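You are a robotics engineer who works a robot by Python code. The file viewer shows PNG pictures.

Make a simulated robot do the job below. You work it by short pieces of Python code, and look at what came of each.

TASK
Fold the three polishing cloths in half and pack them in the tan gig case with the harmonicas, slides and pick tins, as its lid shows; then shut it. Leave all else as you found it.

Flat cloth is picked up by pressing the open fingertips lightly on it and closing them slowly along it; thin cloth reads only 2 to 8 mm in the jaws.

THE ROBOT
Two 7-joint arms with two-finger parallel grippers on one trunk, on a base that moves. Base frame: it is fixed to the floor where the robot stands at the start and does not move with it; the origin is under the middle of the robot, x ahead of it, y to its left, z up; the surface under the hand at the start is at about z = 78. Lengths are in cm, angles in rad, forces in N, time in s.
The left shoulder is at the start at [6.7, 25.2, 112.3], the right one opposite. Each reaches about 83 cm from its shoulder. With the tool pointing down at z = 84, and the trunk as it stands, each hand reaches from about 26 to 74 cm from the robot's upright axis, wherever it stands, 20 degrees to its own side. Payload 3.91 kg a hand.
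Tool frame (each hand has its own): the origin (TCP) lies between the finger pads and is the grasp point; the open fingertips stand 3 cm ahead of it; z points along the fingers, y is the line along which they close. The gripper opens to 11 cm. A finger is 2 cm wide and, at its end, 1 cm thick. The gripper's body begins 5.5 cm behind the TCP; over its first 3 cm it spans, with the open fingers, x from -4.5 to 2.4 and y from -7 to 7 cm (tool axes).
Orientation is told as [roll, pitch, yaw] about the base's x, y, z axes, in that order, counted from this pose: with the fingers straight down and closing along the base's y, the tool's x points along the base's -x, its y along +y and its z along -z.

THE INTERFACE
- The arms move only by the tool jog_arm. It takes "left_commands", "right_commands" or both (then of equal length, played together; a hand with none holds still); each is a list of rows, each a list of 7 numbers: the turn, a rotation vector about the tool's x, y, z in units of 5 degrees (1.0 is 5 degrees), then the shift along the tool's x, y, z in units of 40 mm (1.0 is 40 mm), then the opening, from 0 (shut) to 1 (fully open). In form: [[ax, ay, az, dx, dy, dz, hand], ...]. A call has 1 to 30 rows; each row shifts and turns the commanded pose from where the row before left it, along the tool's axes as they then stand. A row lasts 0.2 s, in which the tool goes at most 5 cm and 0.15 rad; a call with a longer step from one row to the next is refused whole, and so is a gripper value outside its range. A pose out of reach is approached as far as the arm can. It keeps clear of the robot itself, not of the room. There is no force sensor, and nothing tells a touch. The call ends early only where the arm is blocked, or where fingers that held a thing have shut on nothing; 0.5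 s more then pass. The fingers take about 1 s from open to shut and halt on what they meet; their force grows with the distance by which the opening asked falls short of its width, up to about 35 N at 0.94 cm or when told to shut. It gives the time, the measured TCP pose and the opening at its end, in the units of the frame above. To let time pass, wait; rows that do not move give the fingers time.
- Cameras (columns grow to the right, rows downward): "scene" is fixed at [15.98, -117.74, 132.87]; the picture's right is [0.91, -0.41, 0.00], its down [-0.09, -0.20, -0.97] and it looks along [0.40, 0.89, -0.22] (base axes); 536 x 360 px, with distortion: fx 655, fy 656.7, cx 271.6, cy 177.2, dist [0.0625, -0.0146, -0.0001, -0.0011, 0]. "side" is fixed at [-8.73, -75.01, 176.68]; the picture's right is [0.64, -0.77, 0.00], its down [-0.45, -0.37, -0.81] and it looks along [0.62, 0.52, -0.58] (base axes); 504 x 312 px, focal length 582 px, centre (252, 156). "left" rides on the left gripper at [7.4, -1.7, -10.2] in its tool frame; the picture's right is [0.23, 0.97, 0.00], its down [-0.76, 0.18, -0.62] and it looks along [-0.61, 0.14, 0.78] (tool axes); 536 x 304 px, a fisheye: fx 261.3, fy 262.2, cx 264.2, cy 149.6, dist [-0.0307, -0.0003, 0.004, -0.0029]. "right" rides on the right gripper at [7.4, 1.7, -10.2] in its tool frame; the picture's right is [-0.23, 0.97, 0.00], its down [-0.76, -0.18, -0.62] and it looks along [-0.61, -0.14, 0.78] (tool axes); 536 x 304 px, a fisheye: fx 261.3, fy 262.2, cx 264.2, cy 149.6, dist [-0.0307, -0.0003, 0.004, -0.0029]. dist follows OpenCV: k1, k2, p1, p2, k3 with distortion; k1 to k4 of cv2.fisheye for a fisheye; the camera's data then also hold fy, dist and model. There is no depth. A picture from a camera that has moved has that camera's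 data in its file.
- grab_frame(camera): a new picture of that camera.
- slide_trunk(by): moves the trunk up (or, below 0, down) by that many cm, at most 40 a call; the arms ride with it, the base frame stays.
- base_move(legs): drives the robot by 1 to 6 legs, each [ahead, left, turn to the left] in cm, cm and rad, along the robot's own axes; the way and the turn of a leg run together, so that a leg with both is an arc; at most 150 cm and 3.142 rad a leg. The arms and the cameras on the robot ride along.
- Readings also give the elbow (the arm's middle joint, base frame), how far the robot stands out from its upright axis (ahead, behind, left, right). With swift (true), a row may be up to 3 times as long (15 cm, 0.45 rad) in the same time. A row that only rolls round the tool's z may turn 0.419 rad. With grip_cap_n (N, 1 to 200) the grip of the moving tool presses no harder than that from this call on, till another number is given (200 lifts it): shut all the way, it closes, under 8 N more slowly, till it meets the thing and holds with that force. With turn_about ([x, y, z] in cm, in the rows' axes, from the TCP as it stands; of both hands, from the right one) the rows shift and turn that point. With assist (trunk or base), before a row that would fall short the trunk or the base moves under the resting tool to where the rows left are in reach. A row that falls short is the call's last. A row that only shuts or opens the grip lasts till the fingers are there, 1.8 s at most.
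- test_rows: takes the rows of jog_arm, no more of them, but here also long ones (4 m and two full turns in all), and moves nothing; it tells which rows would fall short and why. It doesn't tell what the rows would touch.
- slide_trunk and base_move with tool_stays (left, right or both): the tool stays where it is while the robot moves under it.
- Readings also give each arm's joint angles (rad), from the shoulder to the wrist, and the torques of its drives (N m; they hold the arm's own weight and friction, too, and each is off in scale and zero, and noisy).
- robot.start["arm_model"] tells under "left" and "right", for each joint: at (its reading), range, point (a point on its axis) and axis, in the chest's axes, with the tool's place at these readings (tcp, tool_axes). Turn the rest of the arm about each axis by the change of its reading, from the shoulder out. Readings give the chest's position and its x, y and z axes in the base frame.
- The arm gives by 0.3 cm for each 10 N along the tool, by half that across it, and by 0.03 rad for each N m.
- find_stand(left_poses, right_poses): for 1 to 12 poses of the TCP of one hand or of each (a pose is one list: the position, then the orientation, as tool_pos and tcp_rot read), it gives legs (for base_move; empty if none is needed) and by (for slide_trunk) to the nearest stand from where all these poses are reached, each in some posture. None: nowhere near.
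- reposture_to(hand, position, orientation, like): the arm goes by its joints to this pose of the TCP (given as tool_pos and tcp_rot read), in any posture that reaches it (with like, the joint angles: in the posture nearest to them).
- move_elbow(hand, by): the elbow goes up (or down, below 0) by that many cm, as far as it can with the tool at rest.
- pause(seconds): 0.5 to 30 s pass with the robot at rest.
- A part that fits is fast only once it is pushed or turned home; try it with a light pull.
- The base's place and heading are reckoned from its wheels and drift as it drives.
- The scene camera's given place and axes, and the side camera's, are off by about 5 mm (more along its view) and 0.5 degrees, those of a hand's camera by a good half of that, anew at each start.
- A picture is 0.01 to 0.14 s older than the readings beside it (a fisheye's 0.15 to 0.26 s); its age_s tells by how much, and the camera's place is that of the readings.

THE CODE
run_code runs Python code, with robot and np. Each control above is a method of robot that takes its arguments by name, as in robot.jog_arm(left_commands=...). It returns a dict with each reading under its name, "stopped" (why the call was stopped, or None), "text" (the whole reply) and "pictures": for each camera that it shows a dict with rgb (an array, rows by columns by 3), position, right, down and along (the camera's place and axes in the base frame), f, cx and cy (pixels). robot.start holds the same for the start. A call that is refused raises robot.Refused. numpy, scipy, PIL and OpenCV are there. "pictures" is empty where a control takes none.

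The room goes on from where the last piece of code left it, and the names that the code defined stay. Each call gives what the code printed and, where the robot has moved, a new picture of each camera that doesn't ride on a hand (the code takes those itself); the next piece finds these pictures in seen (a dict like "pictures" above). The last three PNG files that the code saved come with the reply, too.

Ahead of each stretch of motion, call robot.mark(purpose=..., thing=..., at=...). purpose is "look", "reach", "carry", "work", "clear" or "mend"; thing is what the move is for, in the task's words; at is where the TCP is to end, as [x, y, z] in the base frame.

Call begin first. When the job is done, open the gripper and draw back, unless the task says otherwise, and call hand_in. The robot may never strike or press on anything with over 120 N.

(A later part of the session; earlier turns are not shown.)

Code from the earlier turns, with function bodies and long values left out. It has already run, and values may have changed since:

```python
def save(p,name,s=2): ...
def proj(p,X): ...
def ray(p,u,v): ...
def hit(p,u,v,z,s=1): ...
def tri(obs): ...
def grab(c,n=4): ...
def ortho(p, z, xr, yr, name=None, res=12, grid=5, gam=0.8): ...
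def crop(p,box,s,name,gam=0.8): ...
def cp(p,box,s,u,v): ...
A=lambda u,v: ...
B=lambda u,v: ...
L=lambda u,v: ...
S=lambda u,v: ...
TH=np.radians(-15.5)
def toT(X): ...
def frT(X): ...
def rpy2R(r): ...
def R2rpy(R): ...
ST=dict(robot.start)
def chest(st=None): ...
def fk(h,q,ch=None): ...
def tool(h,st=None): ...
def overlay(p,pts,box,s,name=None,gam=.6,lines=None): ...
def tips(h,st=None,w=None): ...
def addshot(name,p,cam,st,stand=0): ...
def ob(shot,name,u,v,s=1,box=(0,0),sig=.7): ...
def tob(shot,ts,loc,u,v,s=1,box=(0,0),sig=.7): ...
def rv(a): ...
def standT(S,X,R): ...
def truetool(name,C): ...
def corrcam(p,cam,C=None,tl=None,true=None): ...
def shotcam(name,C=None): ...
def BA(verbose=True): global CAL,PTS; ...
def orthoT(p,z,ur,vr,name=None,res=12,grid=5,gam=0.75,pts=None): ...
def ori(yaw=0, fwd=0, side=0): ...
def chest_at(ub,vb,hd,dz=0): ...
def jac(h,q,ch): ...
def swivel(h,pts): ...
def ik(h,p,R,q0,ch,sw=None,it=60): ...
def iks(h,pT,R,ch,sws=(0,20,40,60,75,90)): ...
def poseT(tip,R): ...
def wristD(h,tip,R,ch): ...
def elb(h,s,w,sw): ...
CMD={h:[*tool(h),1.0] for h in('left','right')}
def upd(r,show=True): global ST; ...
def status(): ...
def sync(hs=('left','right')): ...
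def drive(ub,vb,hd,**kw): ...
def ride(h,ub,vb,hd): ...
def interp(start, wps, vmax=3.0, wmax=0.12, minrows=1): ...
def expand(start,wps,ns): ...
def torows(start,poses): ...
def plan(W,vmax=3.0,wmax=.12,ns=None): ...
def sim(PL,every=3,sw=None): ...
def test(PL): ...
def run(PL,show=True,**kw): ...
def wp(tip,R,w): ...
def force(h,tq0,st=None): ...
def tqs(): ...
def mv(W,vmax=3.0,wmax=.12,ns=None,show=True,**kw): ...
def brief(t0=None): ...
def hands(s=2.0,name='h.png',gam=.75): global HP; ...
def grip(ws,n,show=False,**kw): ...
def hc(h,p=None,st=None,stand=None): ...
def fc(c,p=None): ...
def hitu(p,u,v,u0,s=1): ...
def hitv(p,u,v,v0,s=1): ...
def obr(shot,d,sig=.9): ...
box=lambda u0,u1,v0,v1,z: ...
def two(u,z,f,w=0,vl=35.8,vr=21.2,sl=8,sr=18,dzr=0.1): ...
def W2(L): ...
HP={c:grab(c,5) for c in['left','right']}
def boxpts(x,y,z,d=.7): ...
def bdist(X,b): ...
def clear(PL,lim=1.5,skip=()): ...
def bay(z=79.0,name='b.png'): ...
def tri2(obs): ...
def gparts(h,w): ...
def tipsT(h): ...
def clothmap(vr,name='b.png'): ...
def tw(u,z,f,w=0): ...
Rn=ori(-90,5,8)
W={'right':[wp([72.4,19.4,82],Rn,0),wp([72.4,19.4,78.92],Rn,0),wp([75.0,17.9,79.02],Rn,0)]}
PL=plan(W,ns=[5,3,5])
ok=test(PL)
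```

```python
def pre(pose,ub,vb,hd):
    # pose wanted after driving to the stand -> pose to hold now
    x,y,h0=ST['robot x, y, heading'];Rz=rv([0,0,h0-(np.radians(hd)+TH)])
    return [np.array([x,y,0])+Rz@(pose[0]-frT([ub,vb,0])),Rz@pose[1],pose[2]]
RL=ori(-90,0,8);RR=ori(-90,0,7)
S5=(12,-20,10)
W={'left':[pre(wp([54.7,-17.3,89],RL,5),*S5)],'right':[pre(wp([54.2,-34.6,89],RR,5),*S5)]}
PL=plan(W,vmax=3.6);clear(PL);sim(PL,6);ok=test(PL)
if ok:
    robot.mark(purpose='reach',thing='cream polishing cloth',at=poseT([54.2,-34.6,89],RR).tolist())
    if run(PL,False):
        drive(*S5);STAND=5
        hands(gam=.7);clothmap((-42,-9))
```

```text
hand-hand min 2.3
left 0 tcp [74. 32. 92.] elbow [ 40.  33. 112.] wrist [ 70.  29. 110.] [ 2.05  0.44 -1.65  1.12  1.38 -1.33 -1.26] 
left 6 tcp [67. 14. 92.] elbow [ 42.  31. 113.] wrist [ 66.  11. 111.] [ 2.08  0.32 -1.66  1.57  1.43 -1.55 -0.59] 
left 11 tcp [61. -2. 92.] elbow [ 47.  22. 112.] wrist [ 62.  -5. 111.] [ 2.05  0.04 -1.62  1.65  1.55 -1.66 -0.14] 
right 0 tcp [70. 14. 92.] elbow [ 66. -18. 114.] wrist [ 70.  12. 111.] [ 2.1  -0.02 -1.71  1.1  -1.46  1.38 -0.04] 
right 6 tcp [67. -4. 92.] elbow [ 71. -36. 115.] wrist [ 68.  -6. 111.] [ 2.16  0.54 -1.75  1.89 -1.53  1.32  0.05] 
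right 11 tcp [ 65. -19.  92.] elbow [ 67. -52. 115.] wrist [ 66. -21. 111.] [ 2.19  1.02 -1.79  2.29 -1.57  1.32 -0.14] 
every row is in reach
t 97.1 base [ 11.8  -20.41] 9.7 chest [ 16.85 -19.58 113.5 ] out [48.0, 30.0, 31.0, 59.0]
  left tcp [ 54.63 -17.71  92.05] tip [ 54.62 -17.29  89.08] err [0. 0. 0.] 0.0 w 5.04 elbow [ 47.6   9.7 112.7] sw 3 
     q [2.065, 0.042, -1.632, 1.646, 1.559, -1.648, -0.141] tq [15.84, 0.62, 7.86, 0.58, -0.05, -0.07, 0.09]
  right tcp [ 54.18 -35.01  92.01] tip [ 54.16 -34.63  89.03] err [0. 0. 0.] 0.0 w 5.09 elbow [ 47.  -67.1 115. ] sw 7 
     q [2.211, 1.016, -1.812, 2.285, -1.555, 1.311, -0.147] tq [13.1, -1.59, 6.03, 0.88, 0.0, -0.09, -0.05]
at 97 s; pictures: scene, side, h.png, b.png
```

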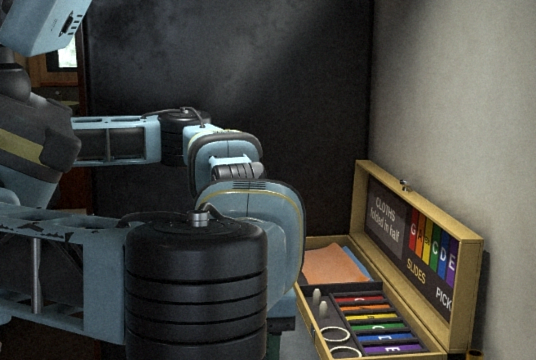

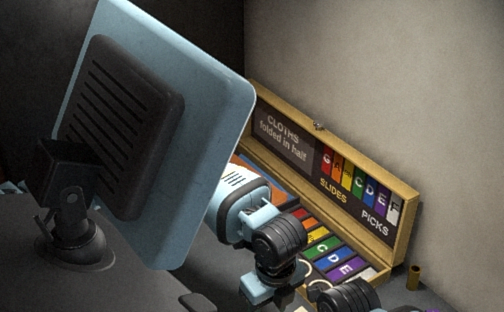

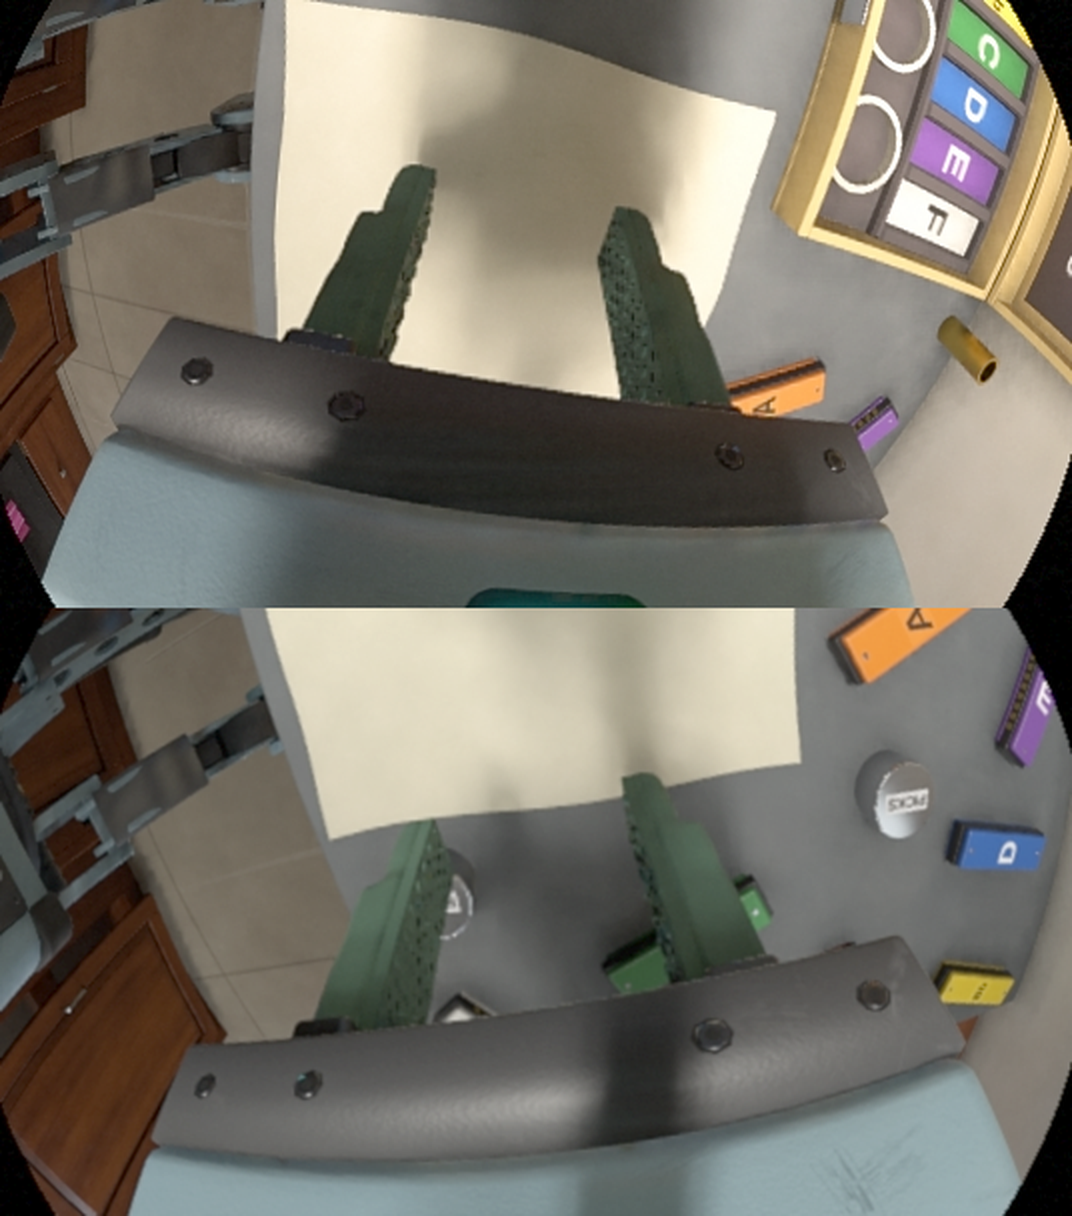

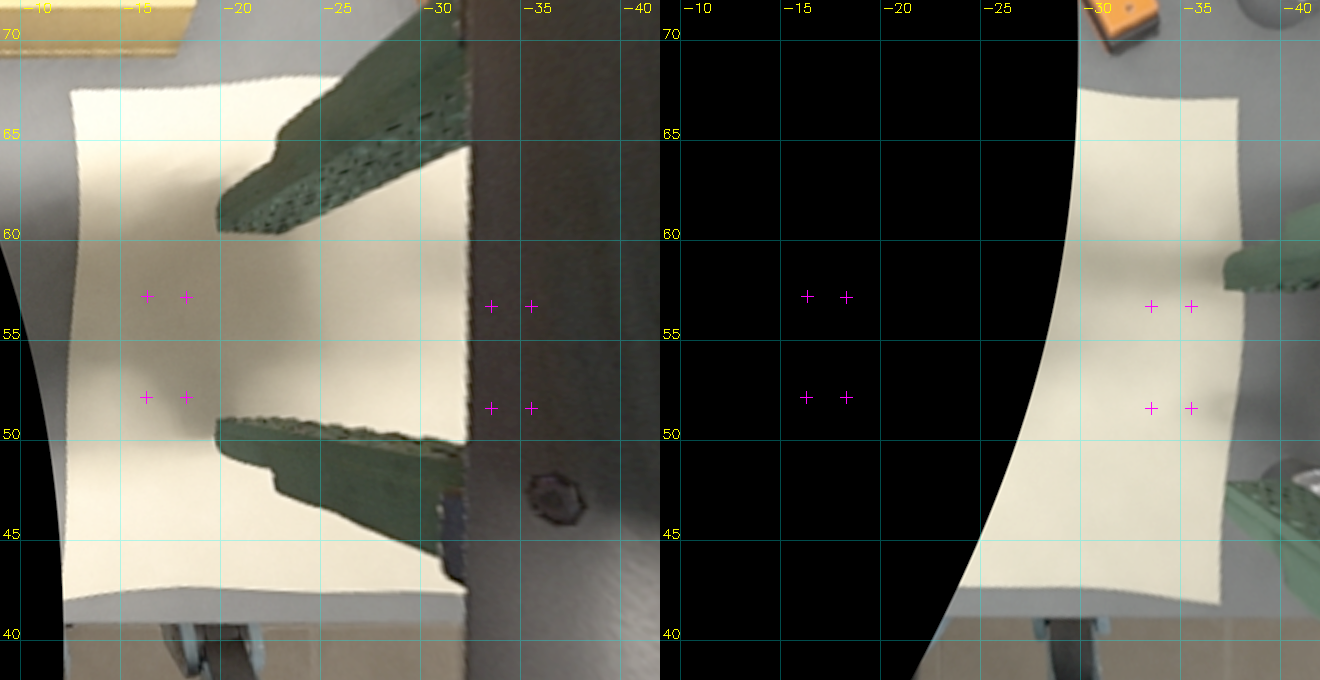

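```python
P5=dict(HP);ST5=dict(ST)
robot.mark(purpose='reach',thing='cream polishing cloth',at=poseT([53.95,-34.8,78.1],RR).tolist())
mv({'left':[wp([54.8,-17.4,80],RL,5),wp([54.8,-17.4,78.1],RL,5)],'right':[wp([53.95,-34.8,80],RR,5),wp([53.95,-34.8,78.08],RR,5)]},ns=[4,3],show=False);brief()
e=[toT(tool(h)[0]-CMD[h][0])[2] for h in('left','right')]
if min(e)>.18:
    robot.mark(purpose='work',thing='cream polishing cloth',at=CMD['right'][0].tolist())
    grip({'left':0,'right':0},10);brief()
hands(gam=.9);clothmap((-42,-9))
```

```text
left tip [ 54.78 -17.36  78.45] err [-0.02  0.04  0.35] w 5.03 elbow [ 47.   9. 107.] F 
  right tip [ 54.   -34.83  78.32] err [ 0.04 -0.03  0.24] w 4.84 elbow [ 48. -66. 110.] F 
  left tip [ 54.92 -17.46  78.42] err [ 0.1  -0.05  0.32] w 0.22 elbow [ 47.   9. 107.] F 
  right tip [ 53.83 -34.72  78.31] err [-0.11  0.08  0.23] w 0.68 elbow [ 48. -66. 110.] F
at 108 s; pictures: scene, side, h.png, b.png
```

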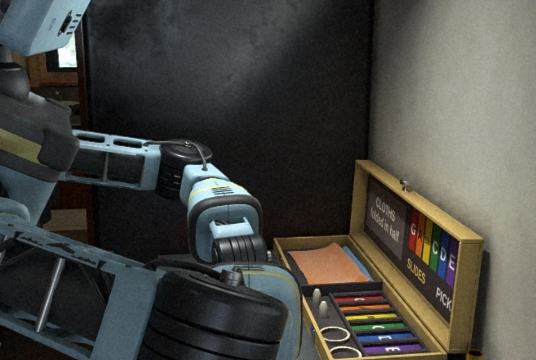

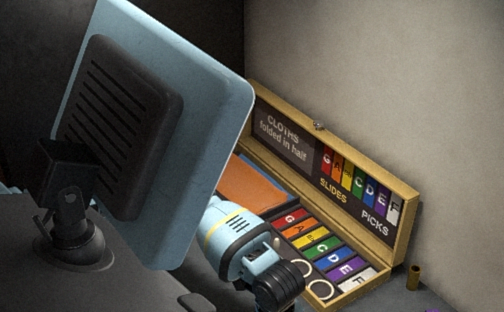

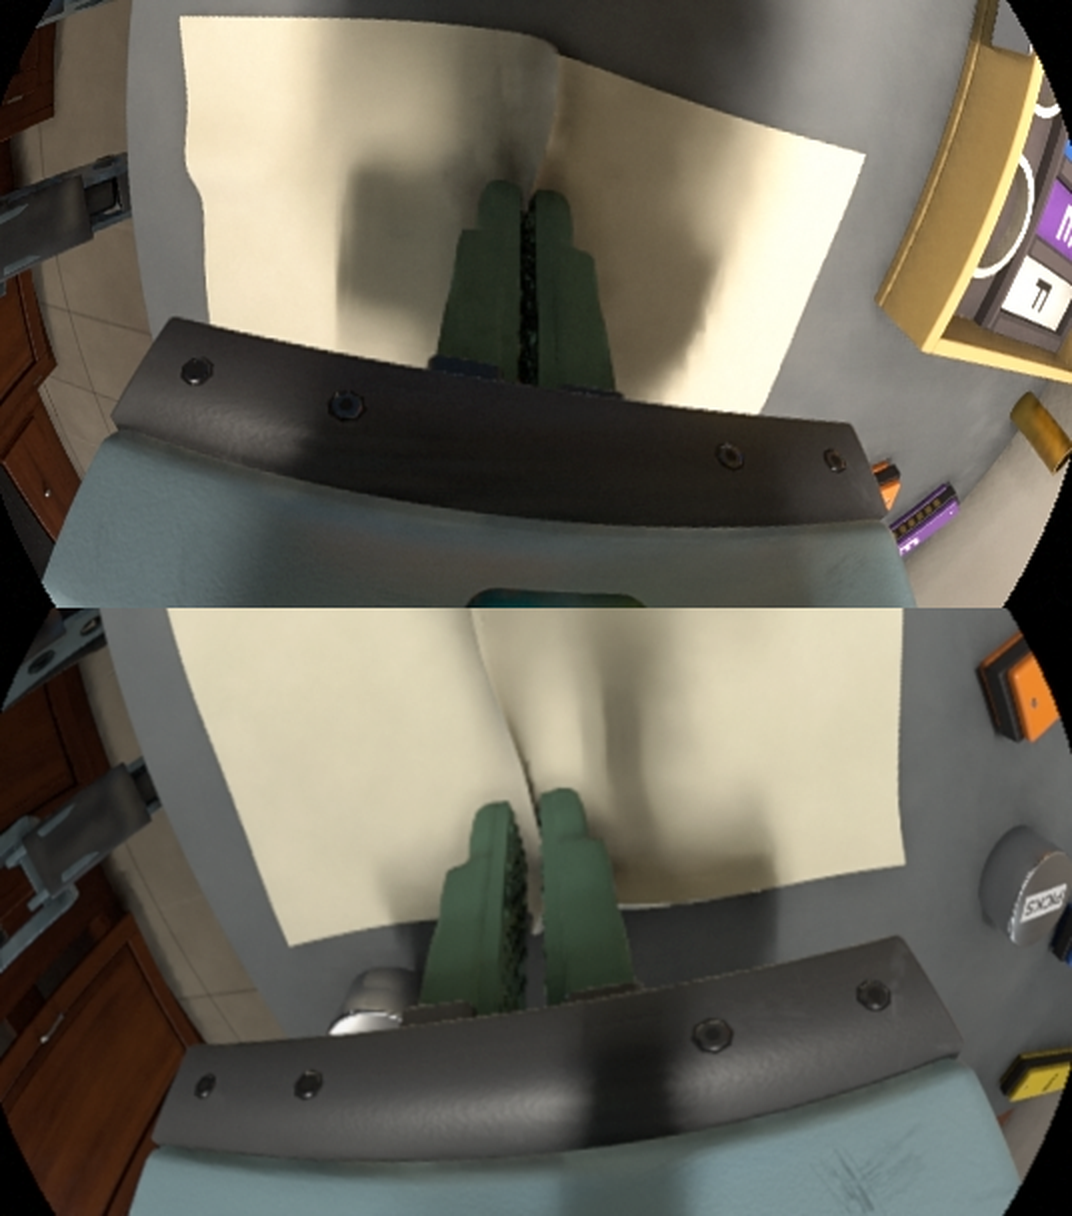

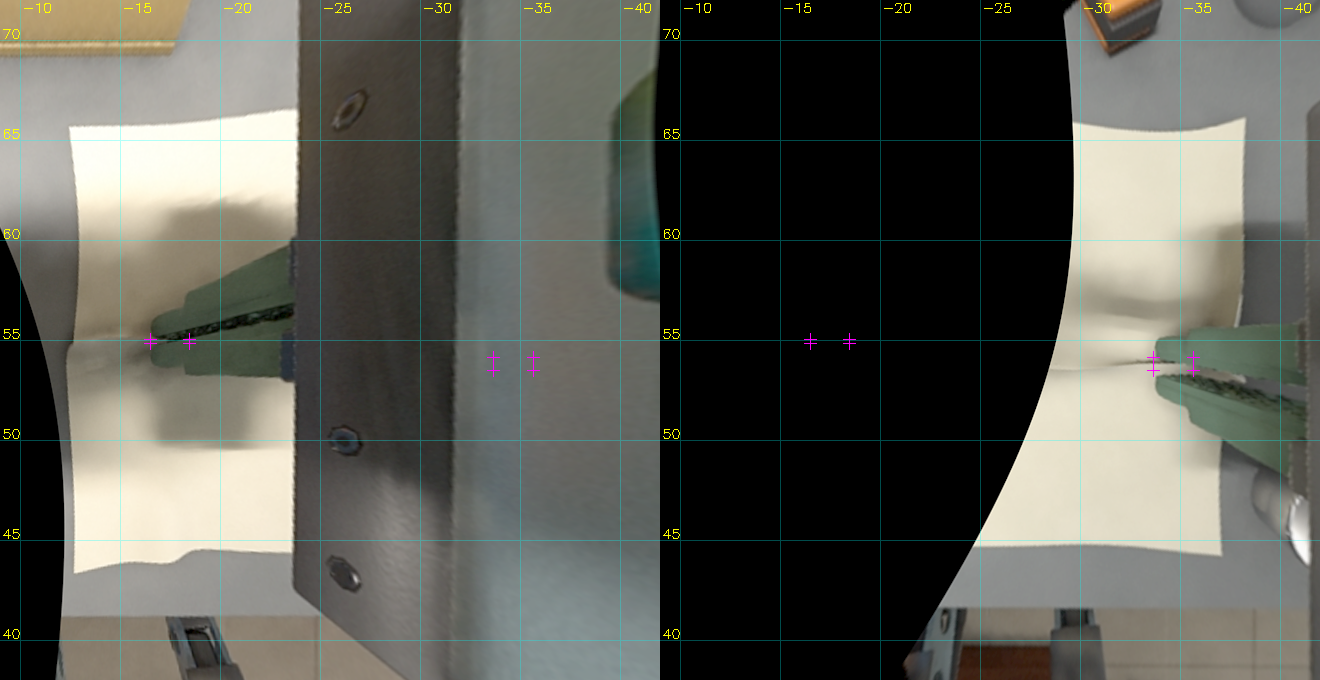

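```python
W={'left':[wp([54.8,-17.4,80.5],RL,0),wp([54.4,-17.4,95],RL,0)],'right':[wp([53.95,-34.8,80.45],RR,0),wp([54.4,-34.8,95],RR,0)]}
PL=plan(W,ns=[3,7]);ok=test(PL)
robot.mark(purpose='work',thing='cream polishing cloth',at=W['right'][-1][0].tolist())
if ok: run(PL,False);brief()
hands(gam=.8)
```

```text
every row is in reach
  left tip [ 54.42 -17.41  94.93] err [ 0.02 -0.01 -0.07] w 0.22 elbow [ 47.  10. 116.] F 
  right tip [ 54.31 -34.83  94.89] err [-0.08 -0.04 -0.11] w 0.22 elbow [ 46. -67. 118.] F
at 112 s; pictures: scene, side, h.png
```

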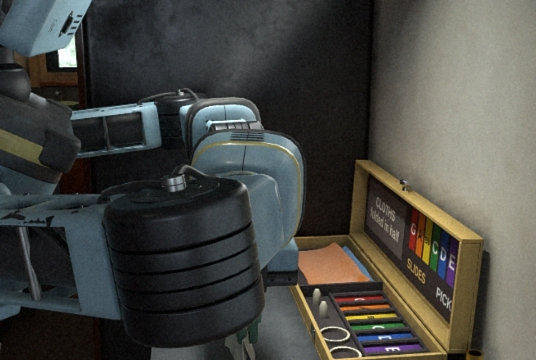

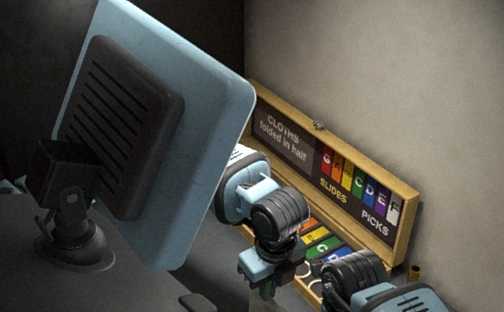

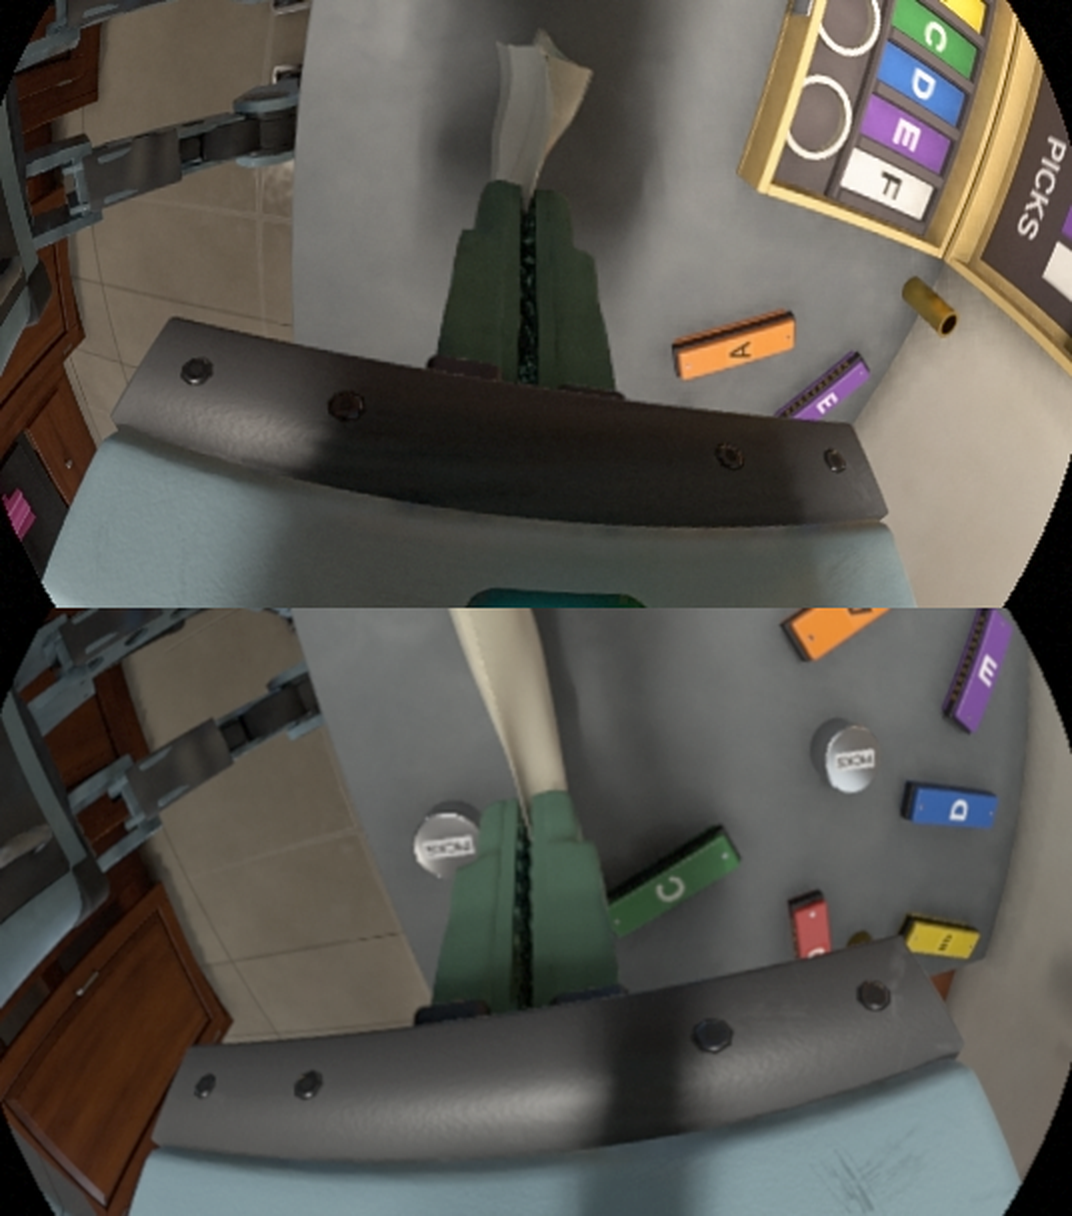

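```python
P6=dict(HP);ST6=dict(ST)
def tw(u,z,f,w=0): return two(u,z,f,w,vl=36.4,vr=19.0,sl=8,sr=7,dzr=0)
robot.mark(purpose='carry',thing='cream polishing cloth',at=tw(65,91.5,0)[1][0].tolist())
drive(20.5,-15.9,25.3);STAND=6
W=W2([two(64.5,94,0,0,vl=26,vr=8.6,sl=8,sr=7,dzr=0),tw(65,91.5,0)])
PL=plan(W,vmax=3.0);sim(PL,5);clear(PL);ok=test(PL)
if ok: run(PL)
hands(gam=.7);crop(grab('scene',4),(225,200,325,300),10,'a.png',.7)
```

```text
t 114.1 base [ 20.77 -15.9 ] 25.9 chest [ 25.07 -13.88 113.49] out [48.0, 30.0, 31.0, 59.0]
  left tcp [60.7  -1.94 97.93] tip [60.59 -1.54 94.96] err [0. 0. 0.] 0.0 w 0.22 elbow [ 46.5  22.5 115.8] sw 3 
     q [2.152, 0.044, -1.546, 1.649, 1.648, -1.728, -0.138] tq [16.21, 1.26, 7.5, -0.06, -0.08, -0.14, 0.08]
  right tcp [ 65.39 -18.62  97.91] tip [ 65.29 -18.28  94.93] err [0. 0. 0.] 0.0 w 0.22 elbow [ 66.5 -51.7 117.7] sw 6 
     q [2.344, 1.019, -1.752, 2.274, -1.395, 1.407, -0.164] tq [13.17, -2.14, 6.06, -0.17, -0.02, -0.07, -0.11]
left 0 tcp [61.  1. 98.] elbow [ 46.  25. 116.] wrist [ 62.  -2. 117.] [ 2.15  0.11 -1.55  1.67  1.64 -1.73 -0.21] 
left 5 tcp [63. 15. 97.] elbow [ 40.  32. 115.] wrist [ 63.  12. 116.] [ 2.14  0.39 -1.57  1.66  1.57 -1.7  -0.65] 
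left 10 tcp [65. 28. 96.] elbow [ 36.  36. 114.] wrist [ 65.  26. 115.] [ 2.12  0.57 -1.6   1.47  1.5  -1.65 -1.12] 
left 13 tcp [65. 36. 94.] elbow [ 34.  37. 114.] wrist [ 65.  33. 113.] [ 2.09  0.62 -1.61  1.3   1.47 -1.59 -1.34] 
right 0 tcp [ 65. -16.  98.] elbow [ 68. -49. 118.] wrist [ 66. -18. 117.] [ 2.33  0.93 -1.75  2.23 -1.4   1.39 -0.09] 
right 5 tcp [65. -3. 97.] elbow [ 70. -35. 119.] wrist [ 65.  -5. 116.] [ 2.29  0.5  -1.74  1.92 -1.41  1.33  0.16] 
right 10 tcp [65. 11. 96.] elbow [ 67. -22. 118.] wrist [ 65.   9. 115.] [ 2.24  0.1  -1.73  1.44 -1.4   1.34  0.19] 
right 13 tcp [65. 19. 94.] elbow [ 63. -14. 116.] wrist [ 65.  16. 113.] [ 2.16 -0.16 -1.73  1.01 -1.39  1.36  0.03] 
hand-hand min 2.5
every row is in reach
t 118.4 base [ 20.79 -15.89] 25.9 chest [ 25.11 -13.93 113.62] out [68.0, 29.0, 49.0, 32.0]
  left tcp [65.07 36.   94.44] tip [65.07 36.42 91.47] err [ 0.07  0.02 -0.03] 0.03 w 0.22 elbow [ 34.4  37.4 113.5] sw 2 
     q [2.084, 0.621, -1.607, 1.293, 1.464, -1.592, -1.346] tq [19.3, 1.06, 7.06, 0.06, -0.29, -0.02, 0.09]
  right tcp [65.02 18.56 94.4 ] tip [65.03 18.93 91.42] err [ 0.02 -0.07 -0.08] 0.14 w 0.22 elbow [ 63.2 -14.4 115.4] sw 11 
     q [2.152, -0.161, -1.719, 1.014, -1.405, 1.36, 0.037] tq [19.71, 0.64, 5.76, -0.15, 0.04, -0.1, -0.02]
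at 119 s; pictures: scene, side, h.png, a.png
```

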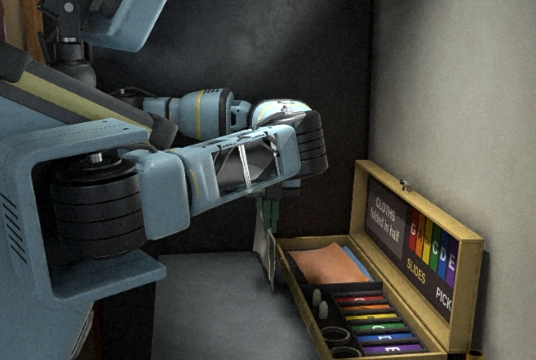

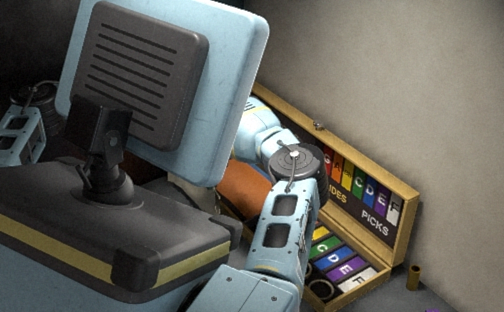

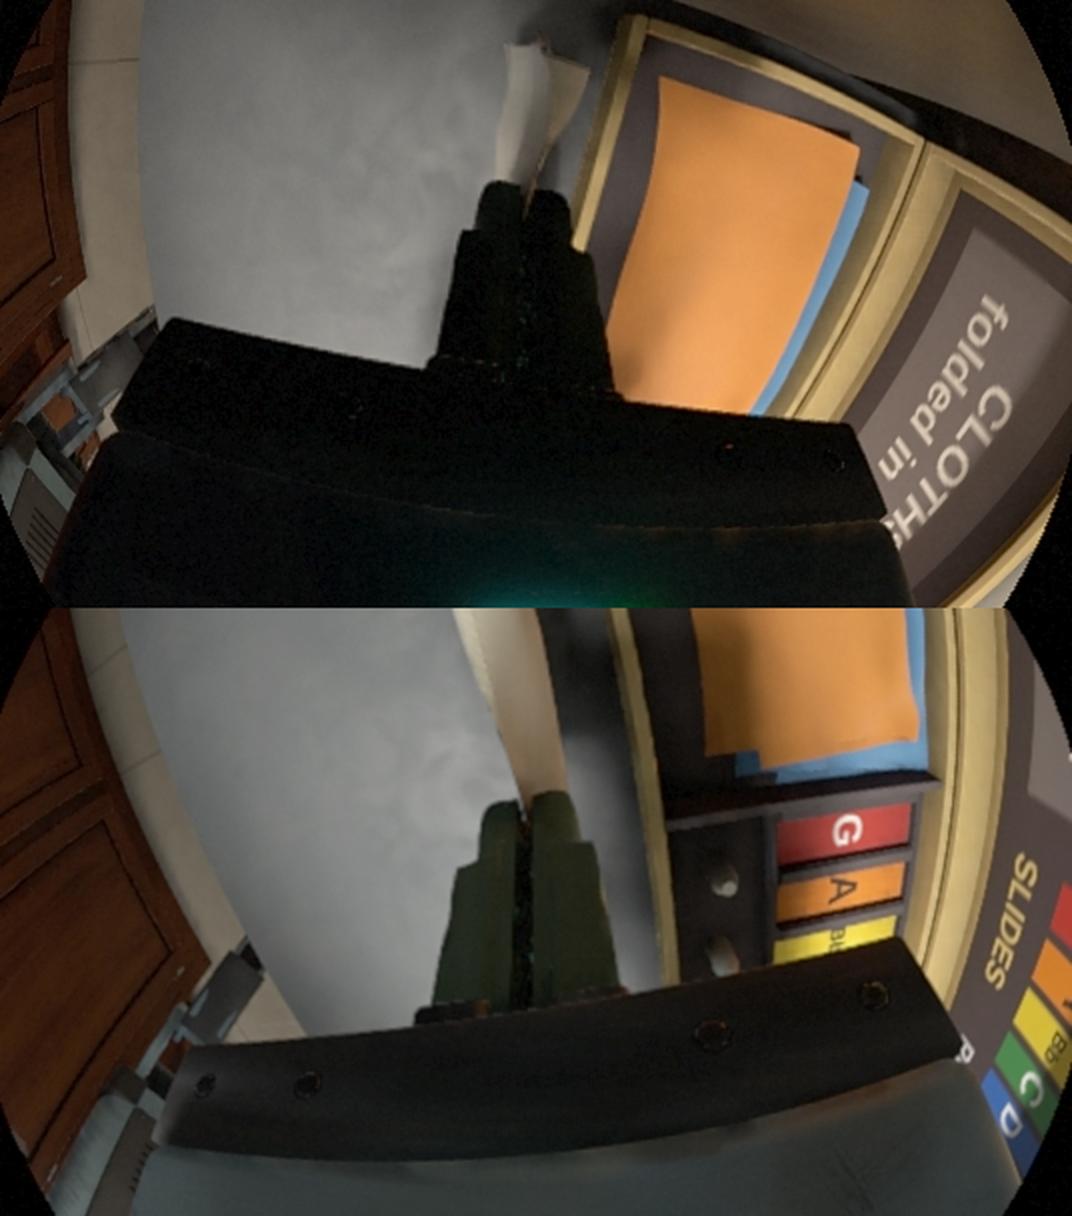

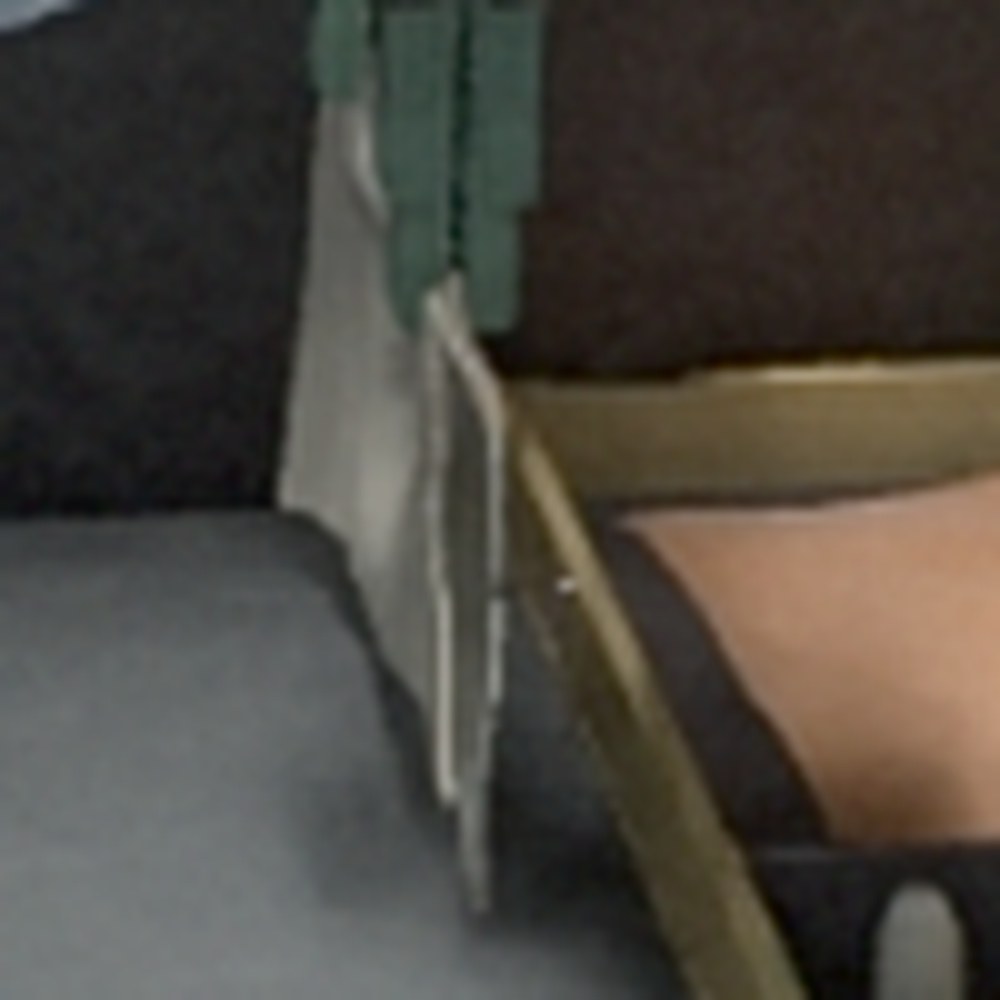

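```python
W=W2([tw(68.5,91,6),tw(72,88.9,12),tw(76.4,86,21),tw(80.4,83.3,28),tw(82.6,81.5,31)])
PL=plan(W,ns=[2,2,3,3,2]);clear(PL);ok=test(PL)
robot.mark(purpose='carry',thing='cream polishing cloth',at=W['right'][-1][0].tolist())
if ok: run(PL,False);brief()
hands(gam=.6);crop(grab('scene',4),(265,220,385,310),10,'a.png',.7);bay(79.5)
```

```text
hand-hand min 2.6
every row is in reach
  left tip [82.63 36.36 81.51] err [ 0.03 -0.03  0.01] w 0.22 elbow [ 41.  30. 106.] F 
  right tip [82.67 18.97 81.39] err [ 0.07 -0.03 -0.11] w 0.22 elbow [ 60. -11. 107.] F
at 122 s; pictures: scene, side, h.png, a.png, b.png
```

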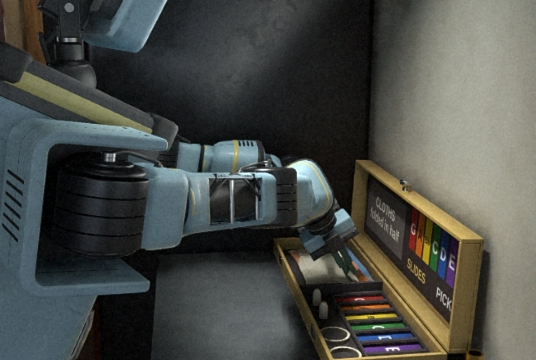

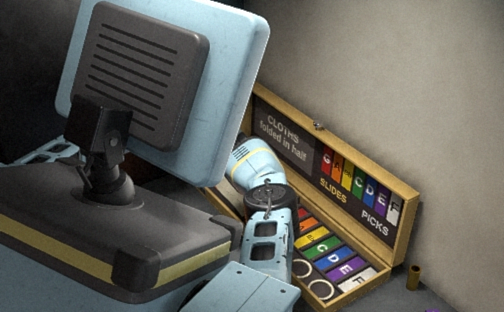

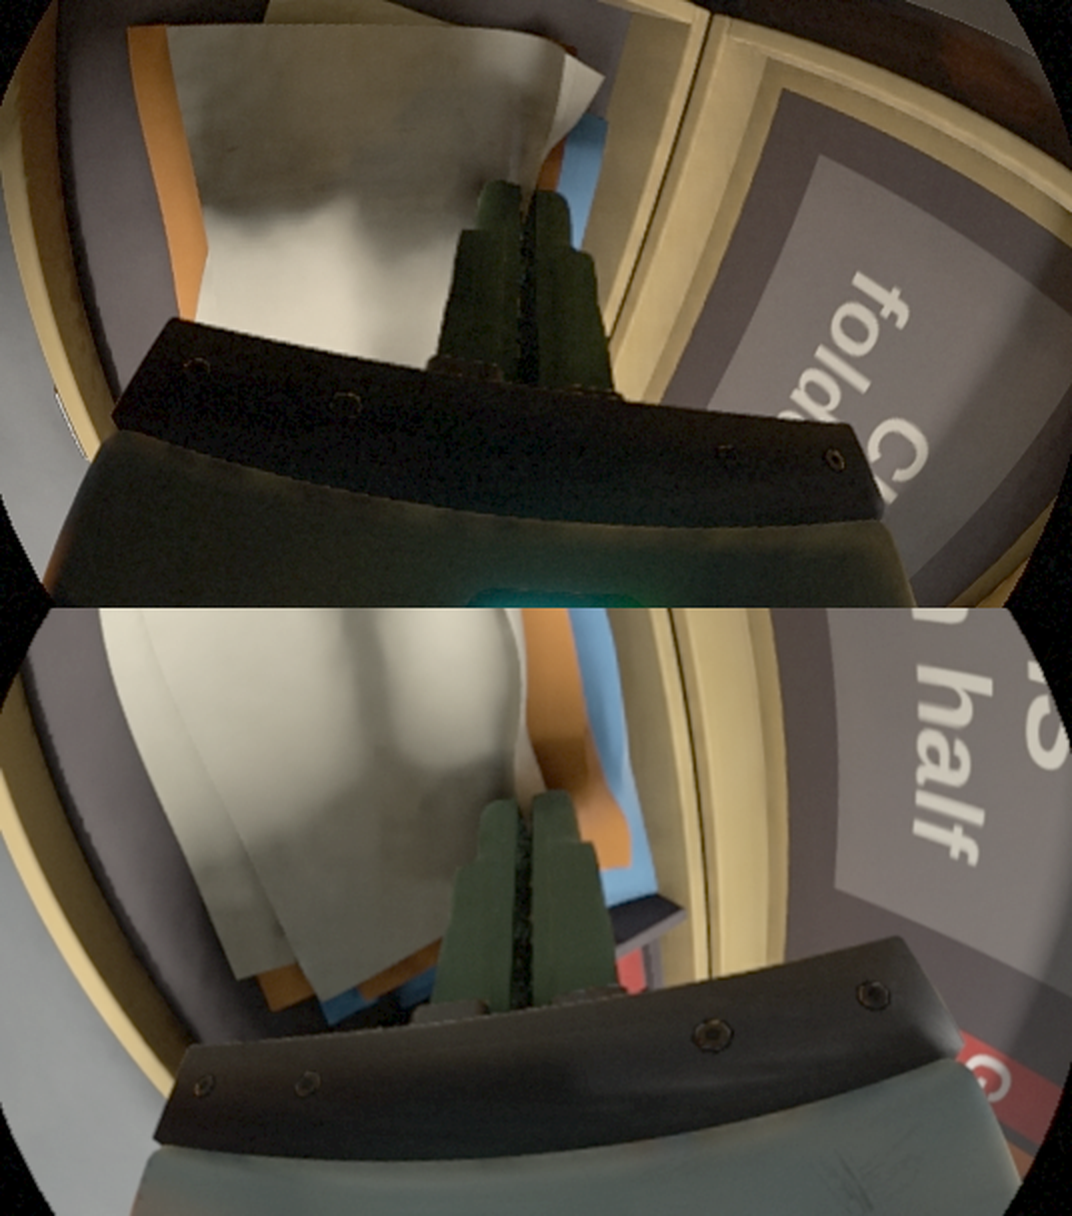

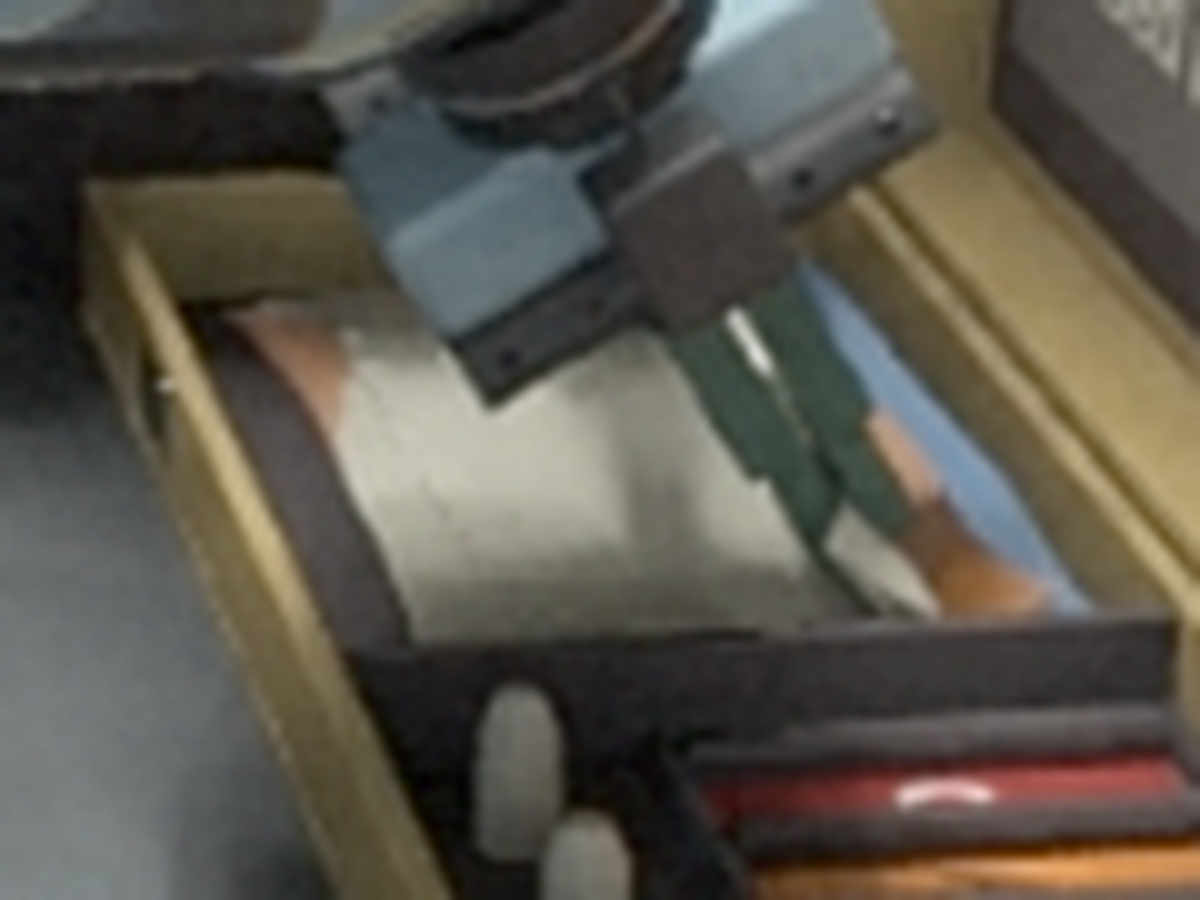

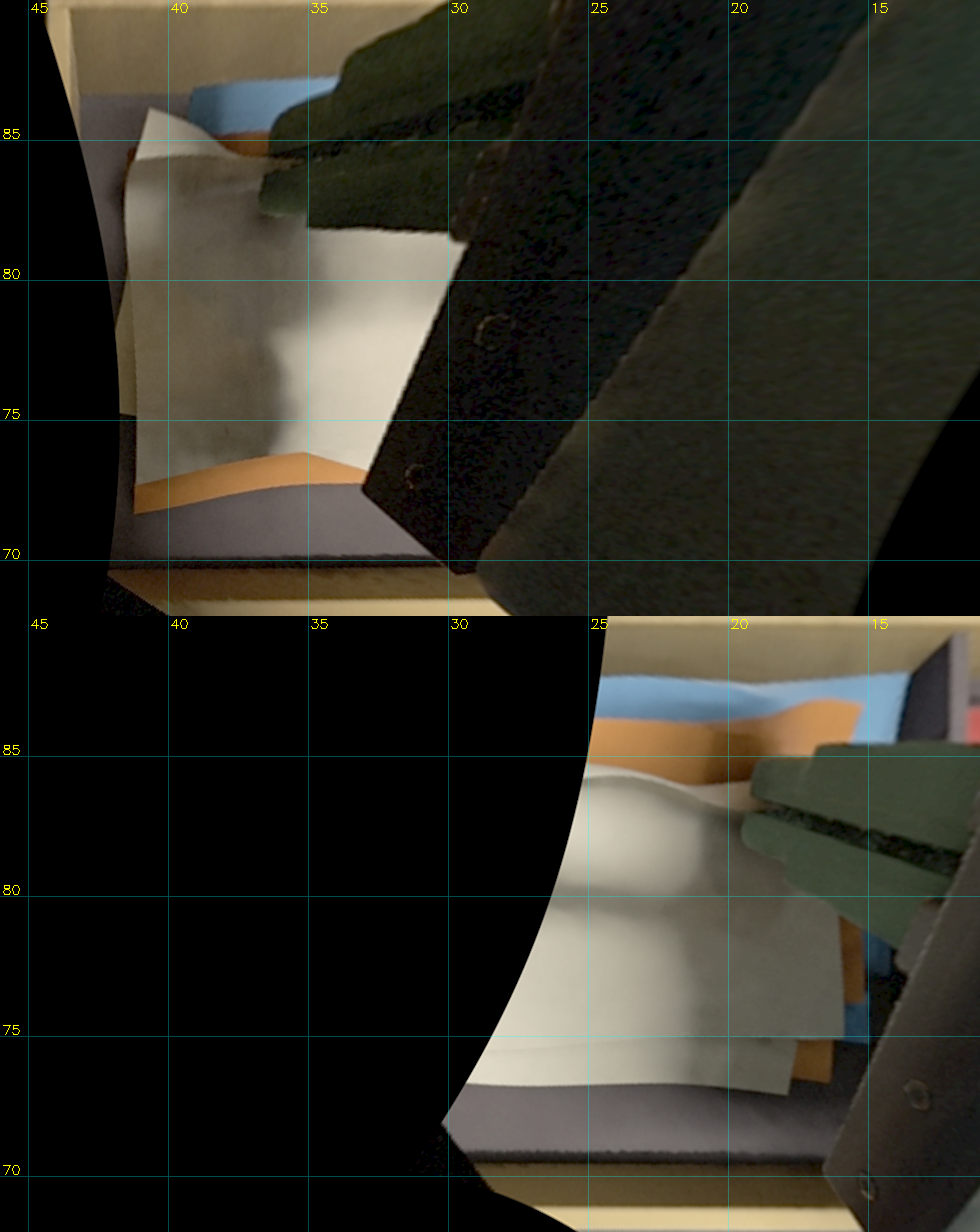

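```python
l1,r1=tw(83,81.5,31,2.2);l2_,r2_=tw(81.8,84.6,29,2.6)
W={'left':[l1,l2_,wp([74,35,91],ori(-90,12,6),3),wp([66,31,97],ori(-90,0,4),3)],'right':[r1,r2_,wp([77,13,90],ori(-70,20,5),4),wp([78,-2,89],ori(-10,12,0),5.5)]}
PL=plan(W,ns=[3,3,4,9]);clear(PL);sim(PL,6);ok=test(PL)
robot.mark(purpose='clear',thing='cream polishing cloth',at=W['right'][-1][0].tolist())
if ok: run(PL)
hands(gam=.7);HP['right']=grab('right',6);P7=dict(HP);ST7=dict(ST);crop(grab('scene',4),(265,220,385,310),10,'a.png',.7)
orthoT(hc('right'),78.95,(67,90),(-20,16),'b.png',res=36,gam=.6,grid=2)
```

```text
hand-hand min 2.6
  near ('left', 'finger', 'floor') (1.45, 2)
  near ('right', 'finger', 'floor') (1.46, 2)
left 0 tcp [81. 36. 84.] elbow [ 41.  30. 106.] wrist [ 72.  33. 100.] [ 1.83  0.31 -1.52  0.75  1.26 -0.87 -1.47] 
left 6 tcp [79. 36. 89.] elbow [ 40.  32. 109.] wrist [ 71.  33. 106.] [ 1.92  0.4  -1.53  0.91  1.3  -1.08 -1.42] 
left 12 tcp [71. 33. 96.] elbow [ 38.  35. 113.] wrist [ 68.  32. 115.] [ 2.07  0.5  -1.53  1.15  1.44 -1.5  -1.36] 
left 18 tcp [ 66.  31. 100.] elbow [ 36.  36. 115.] wrist [ 66.  29. 119.] [ 2.14  0.56 -1.52  1.32  1.55 -1.71 -1.26] 
right 0 tcp [81. 19. 84.] elbow [ 60. -11. 107.] wrist [ 71.  16. 100.] [ 1.88 -0.3  -1.79  0.51 -2.04  1.1  -0.16] 
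right 6 tcp [79. 17. 89.] elbow [ 63. -15. 110.] wrist [ 71.  15. 105.] [ 1.99 -0.15 -1.74  0.82 -1.97  1.24 -0.15] 
right 12 tcp [76.  8. 93.] elbow [ 69. -24. 114.] wrist [ 71.   6. 111.] [ 2.1   0.18 -1.71  1.34 -1.79  1.4  -0.64] 
right 18 tcp [77. -2. 92.] elbow [ 71. -32. 115.] wrist [ 73.  -2. 111.] [ 2.14  0.43 -1.76  1.58 -1.7   1.43 -1.35] 
every row is in reach
t 127.0 base [ 20.79 -15.88] 25.9 chest [ 25.12 -13.84 113.5 ] out [67.0, 30.0, 47.0, 43.0]
  left tcp [66.02 30.89 99.99] tip [66.  31.1 97. ] err [ 0.02  0.09 -0.  ] 0.29 w 2.94 elbow [ 36.1  36.  115.5] sw -1 
     q [2.149, 0.557, -1.531, 1.309, 1.559, -1.703, -1.269] tq [19.03, -0.35, 7.27, -0.15, -0.09, 0.03, 0.03]
  right tcp [77.4  -2.01 91.82] tip [78.01 -2.01 88.88] err [ 0.03 -0.01 -0.11] 0.3 w 5.36 elbow [ 70.8 -32.8 112.2] sw 2 
     q [2.047, 0.443, -1.625, 1.578, -1.782, 1.517, -1.374] tq [18.9, -0.97, 7.39, 0.58, -0.07, 0.14, -0.03]
at 127 s; pictures: scene, side, h.png, a.png, b.png
```

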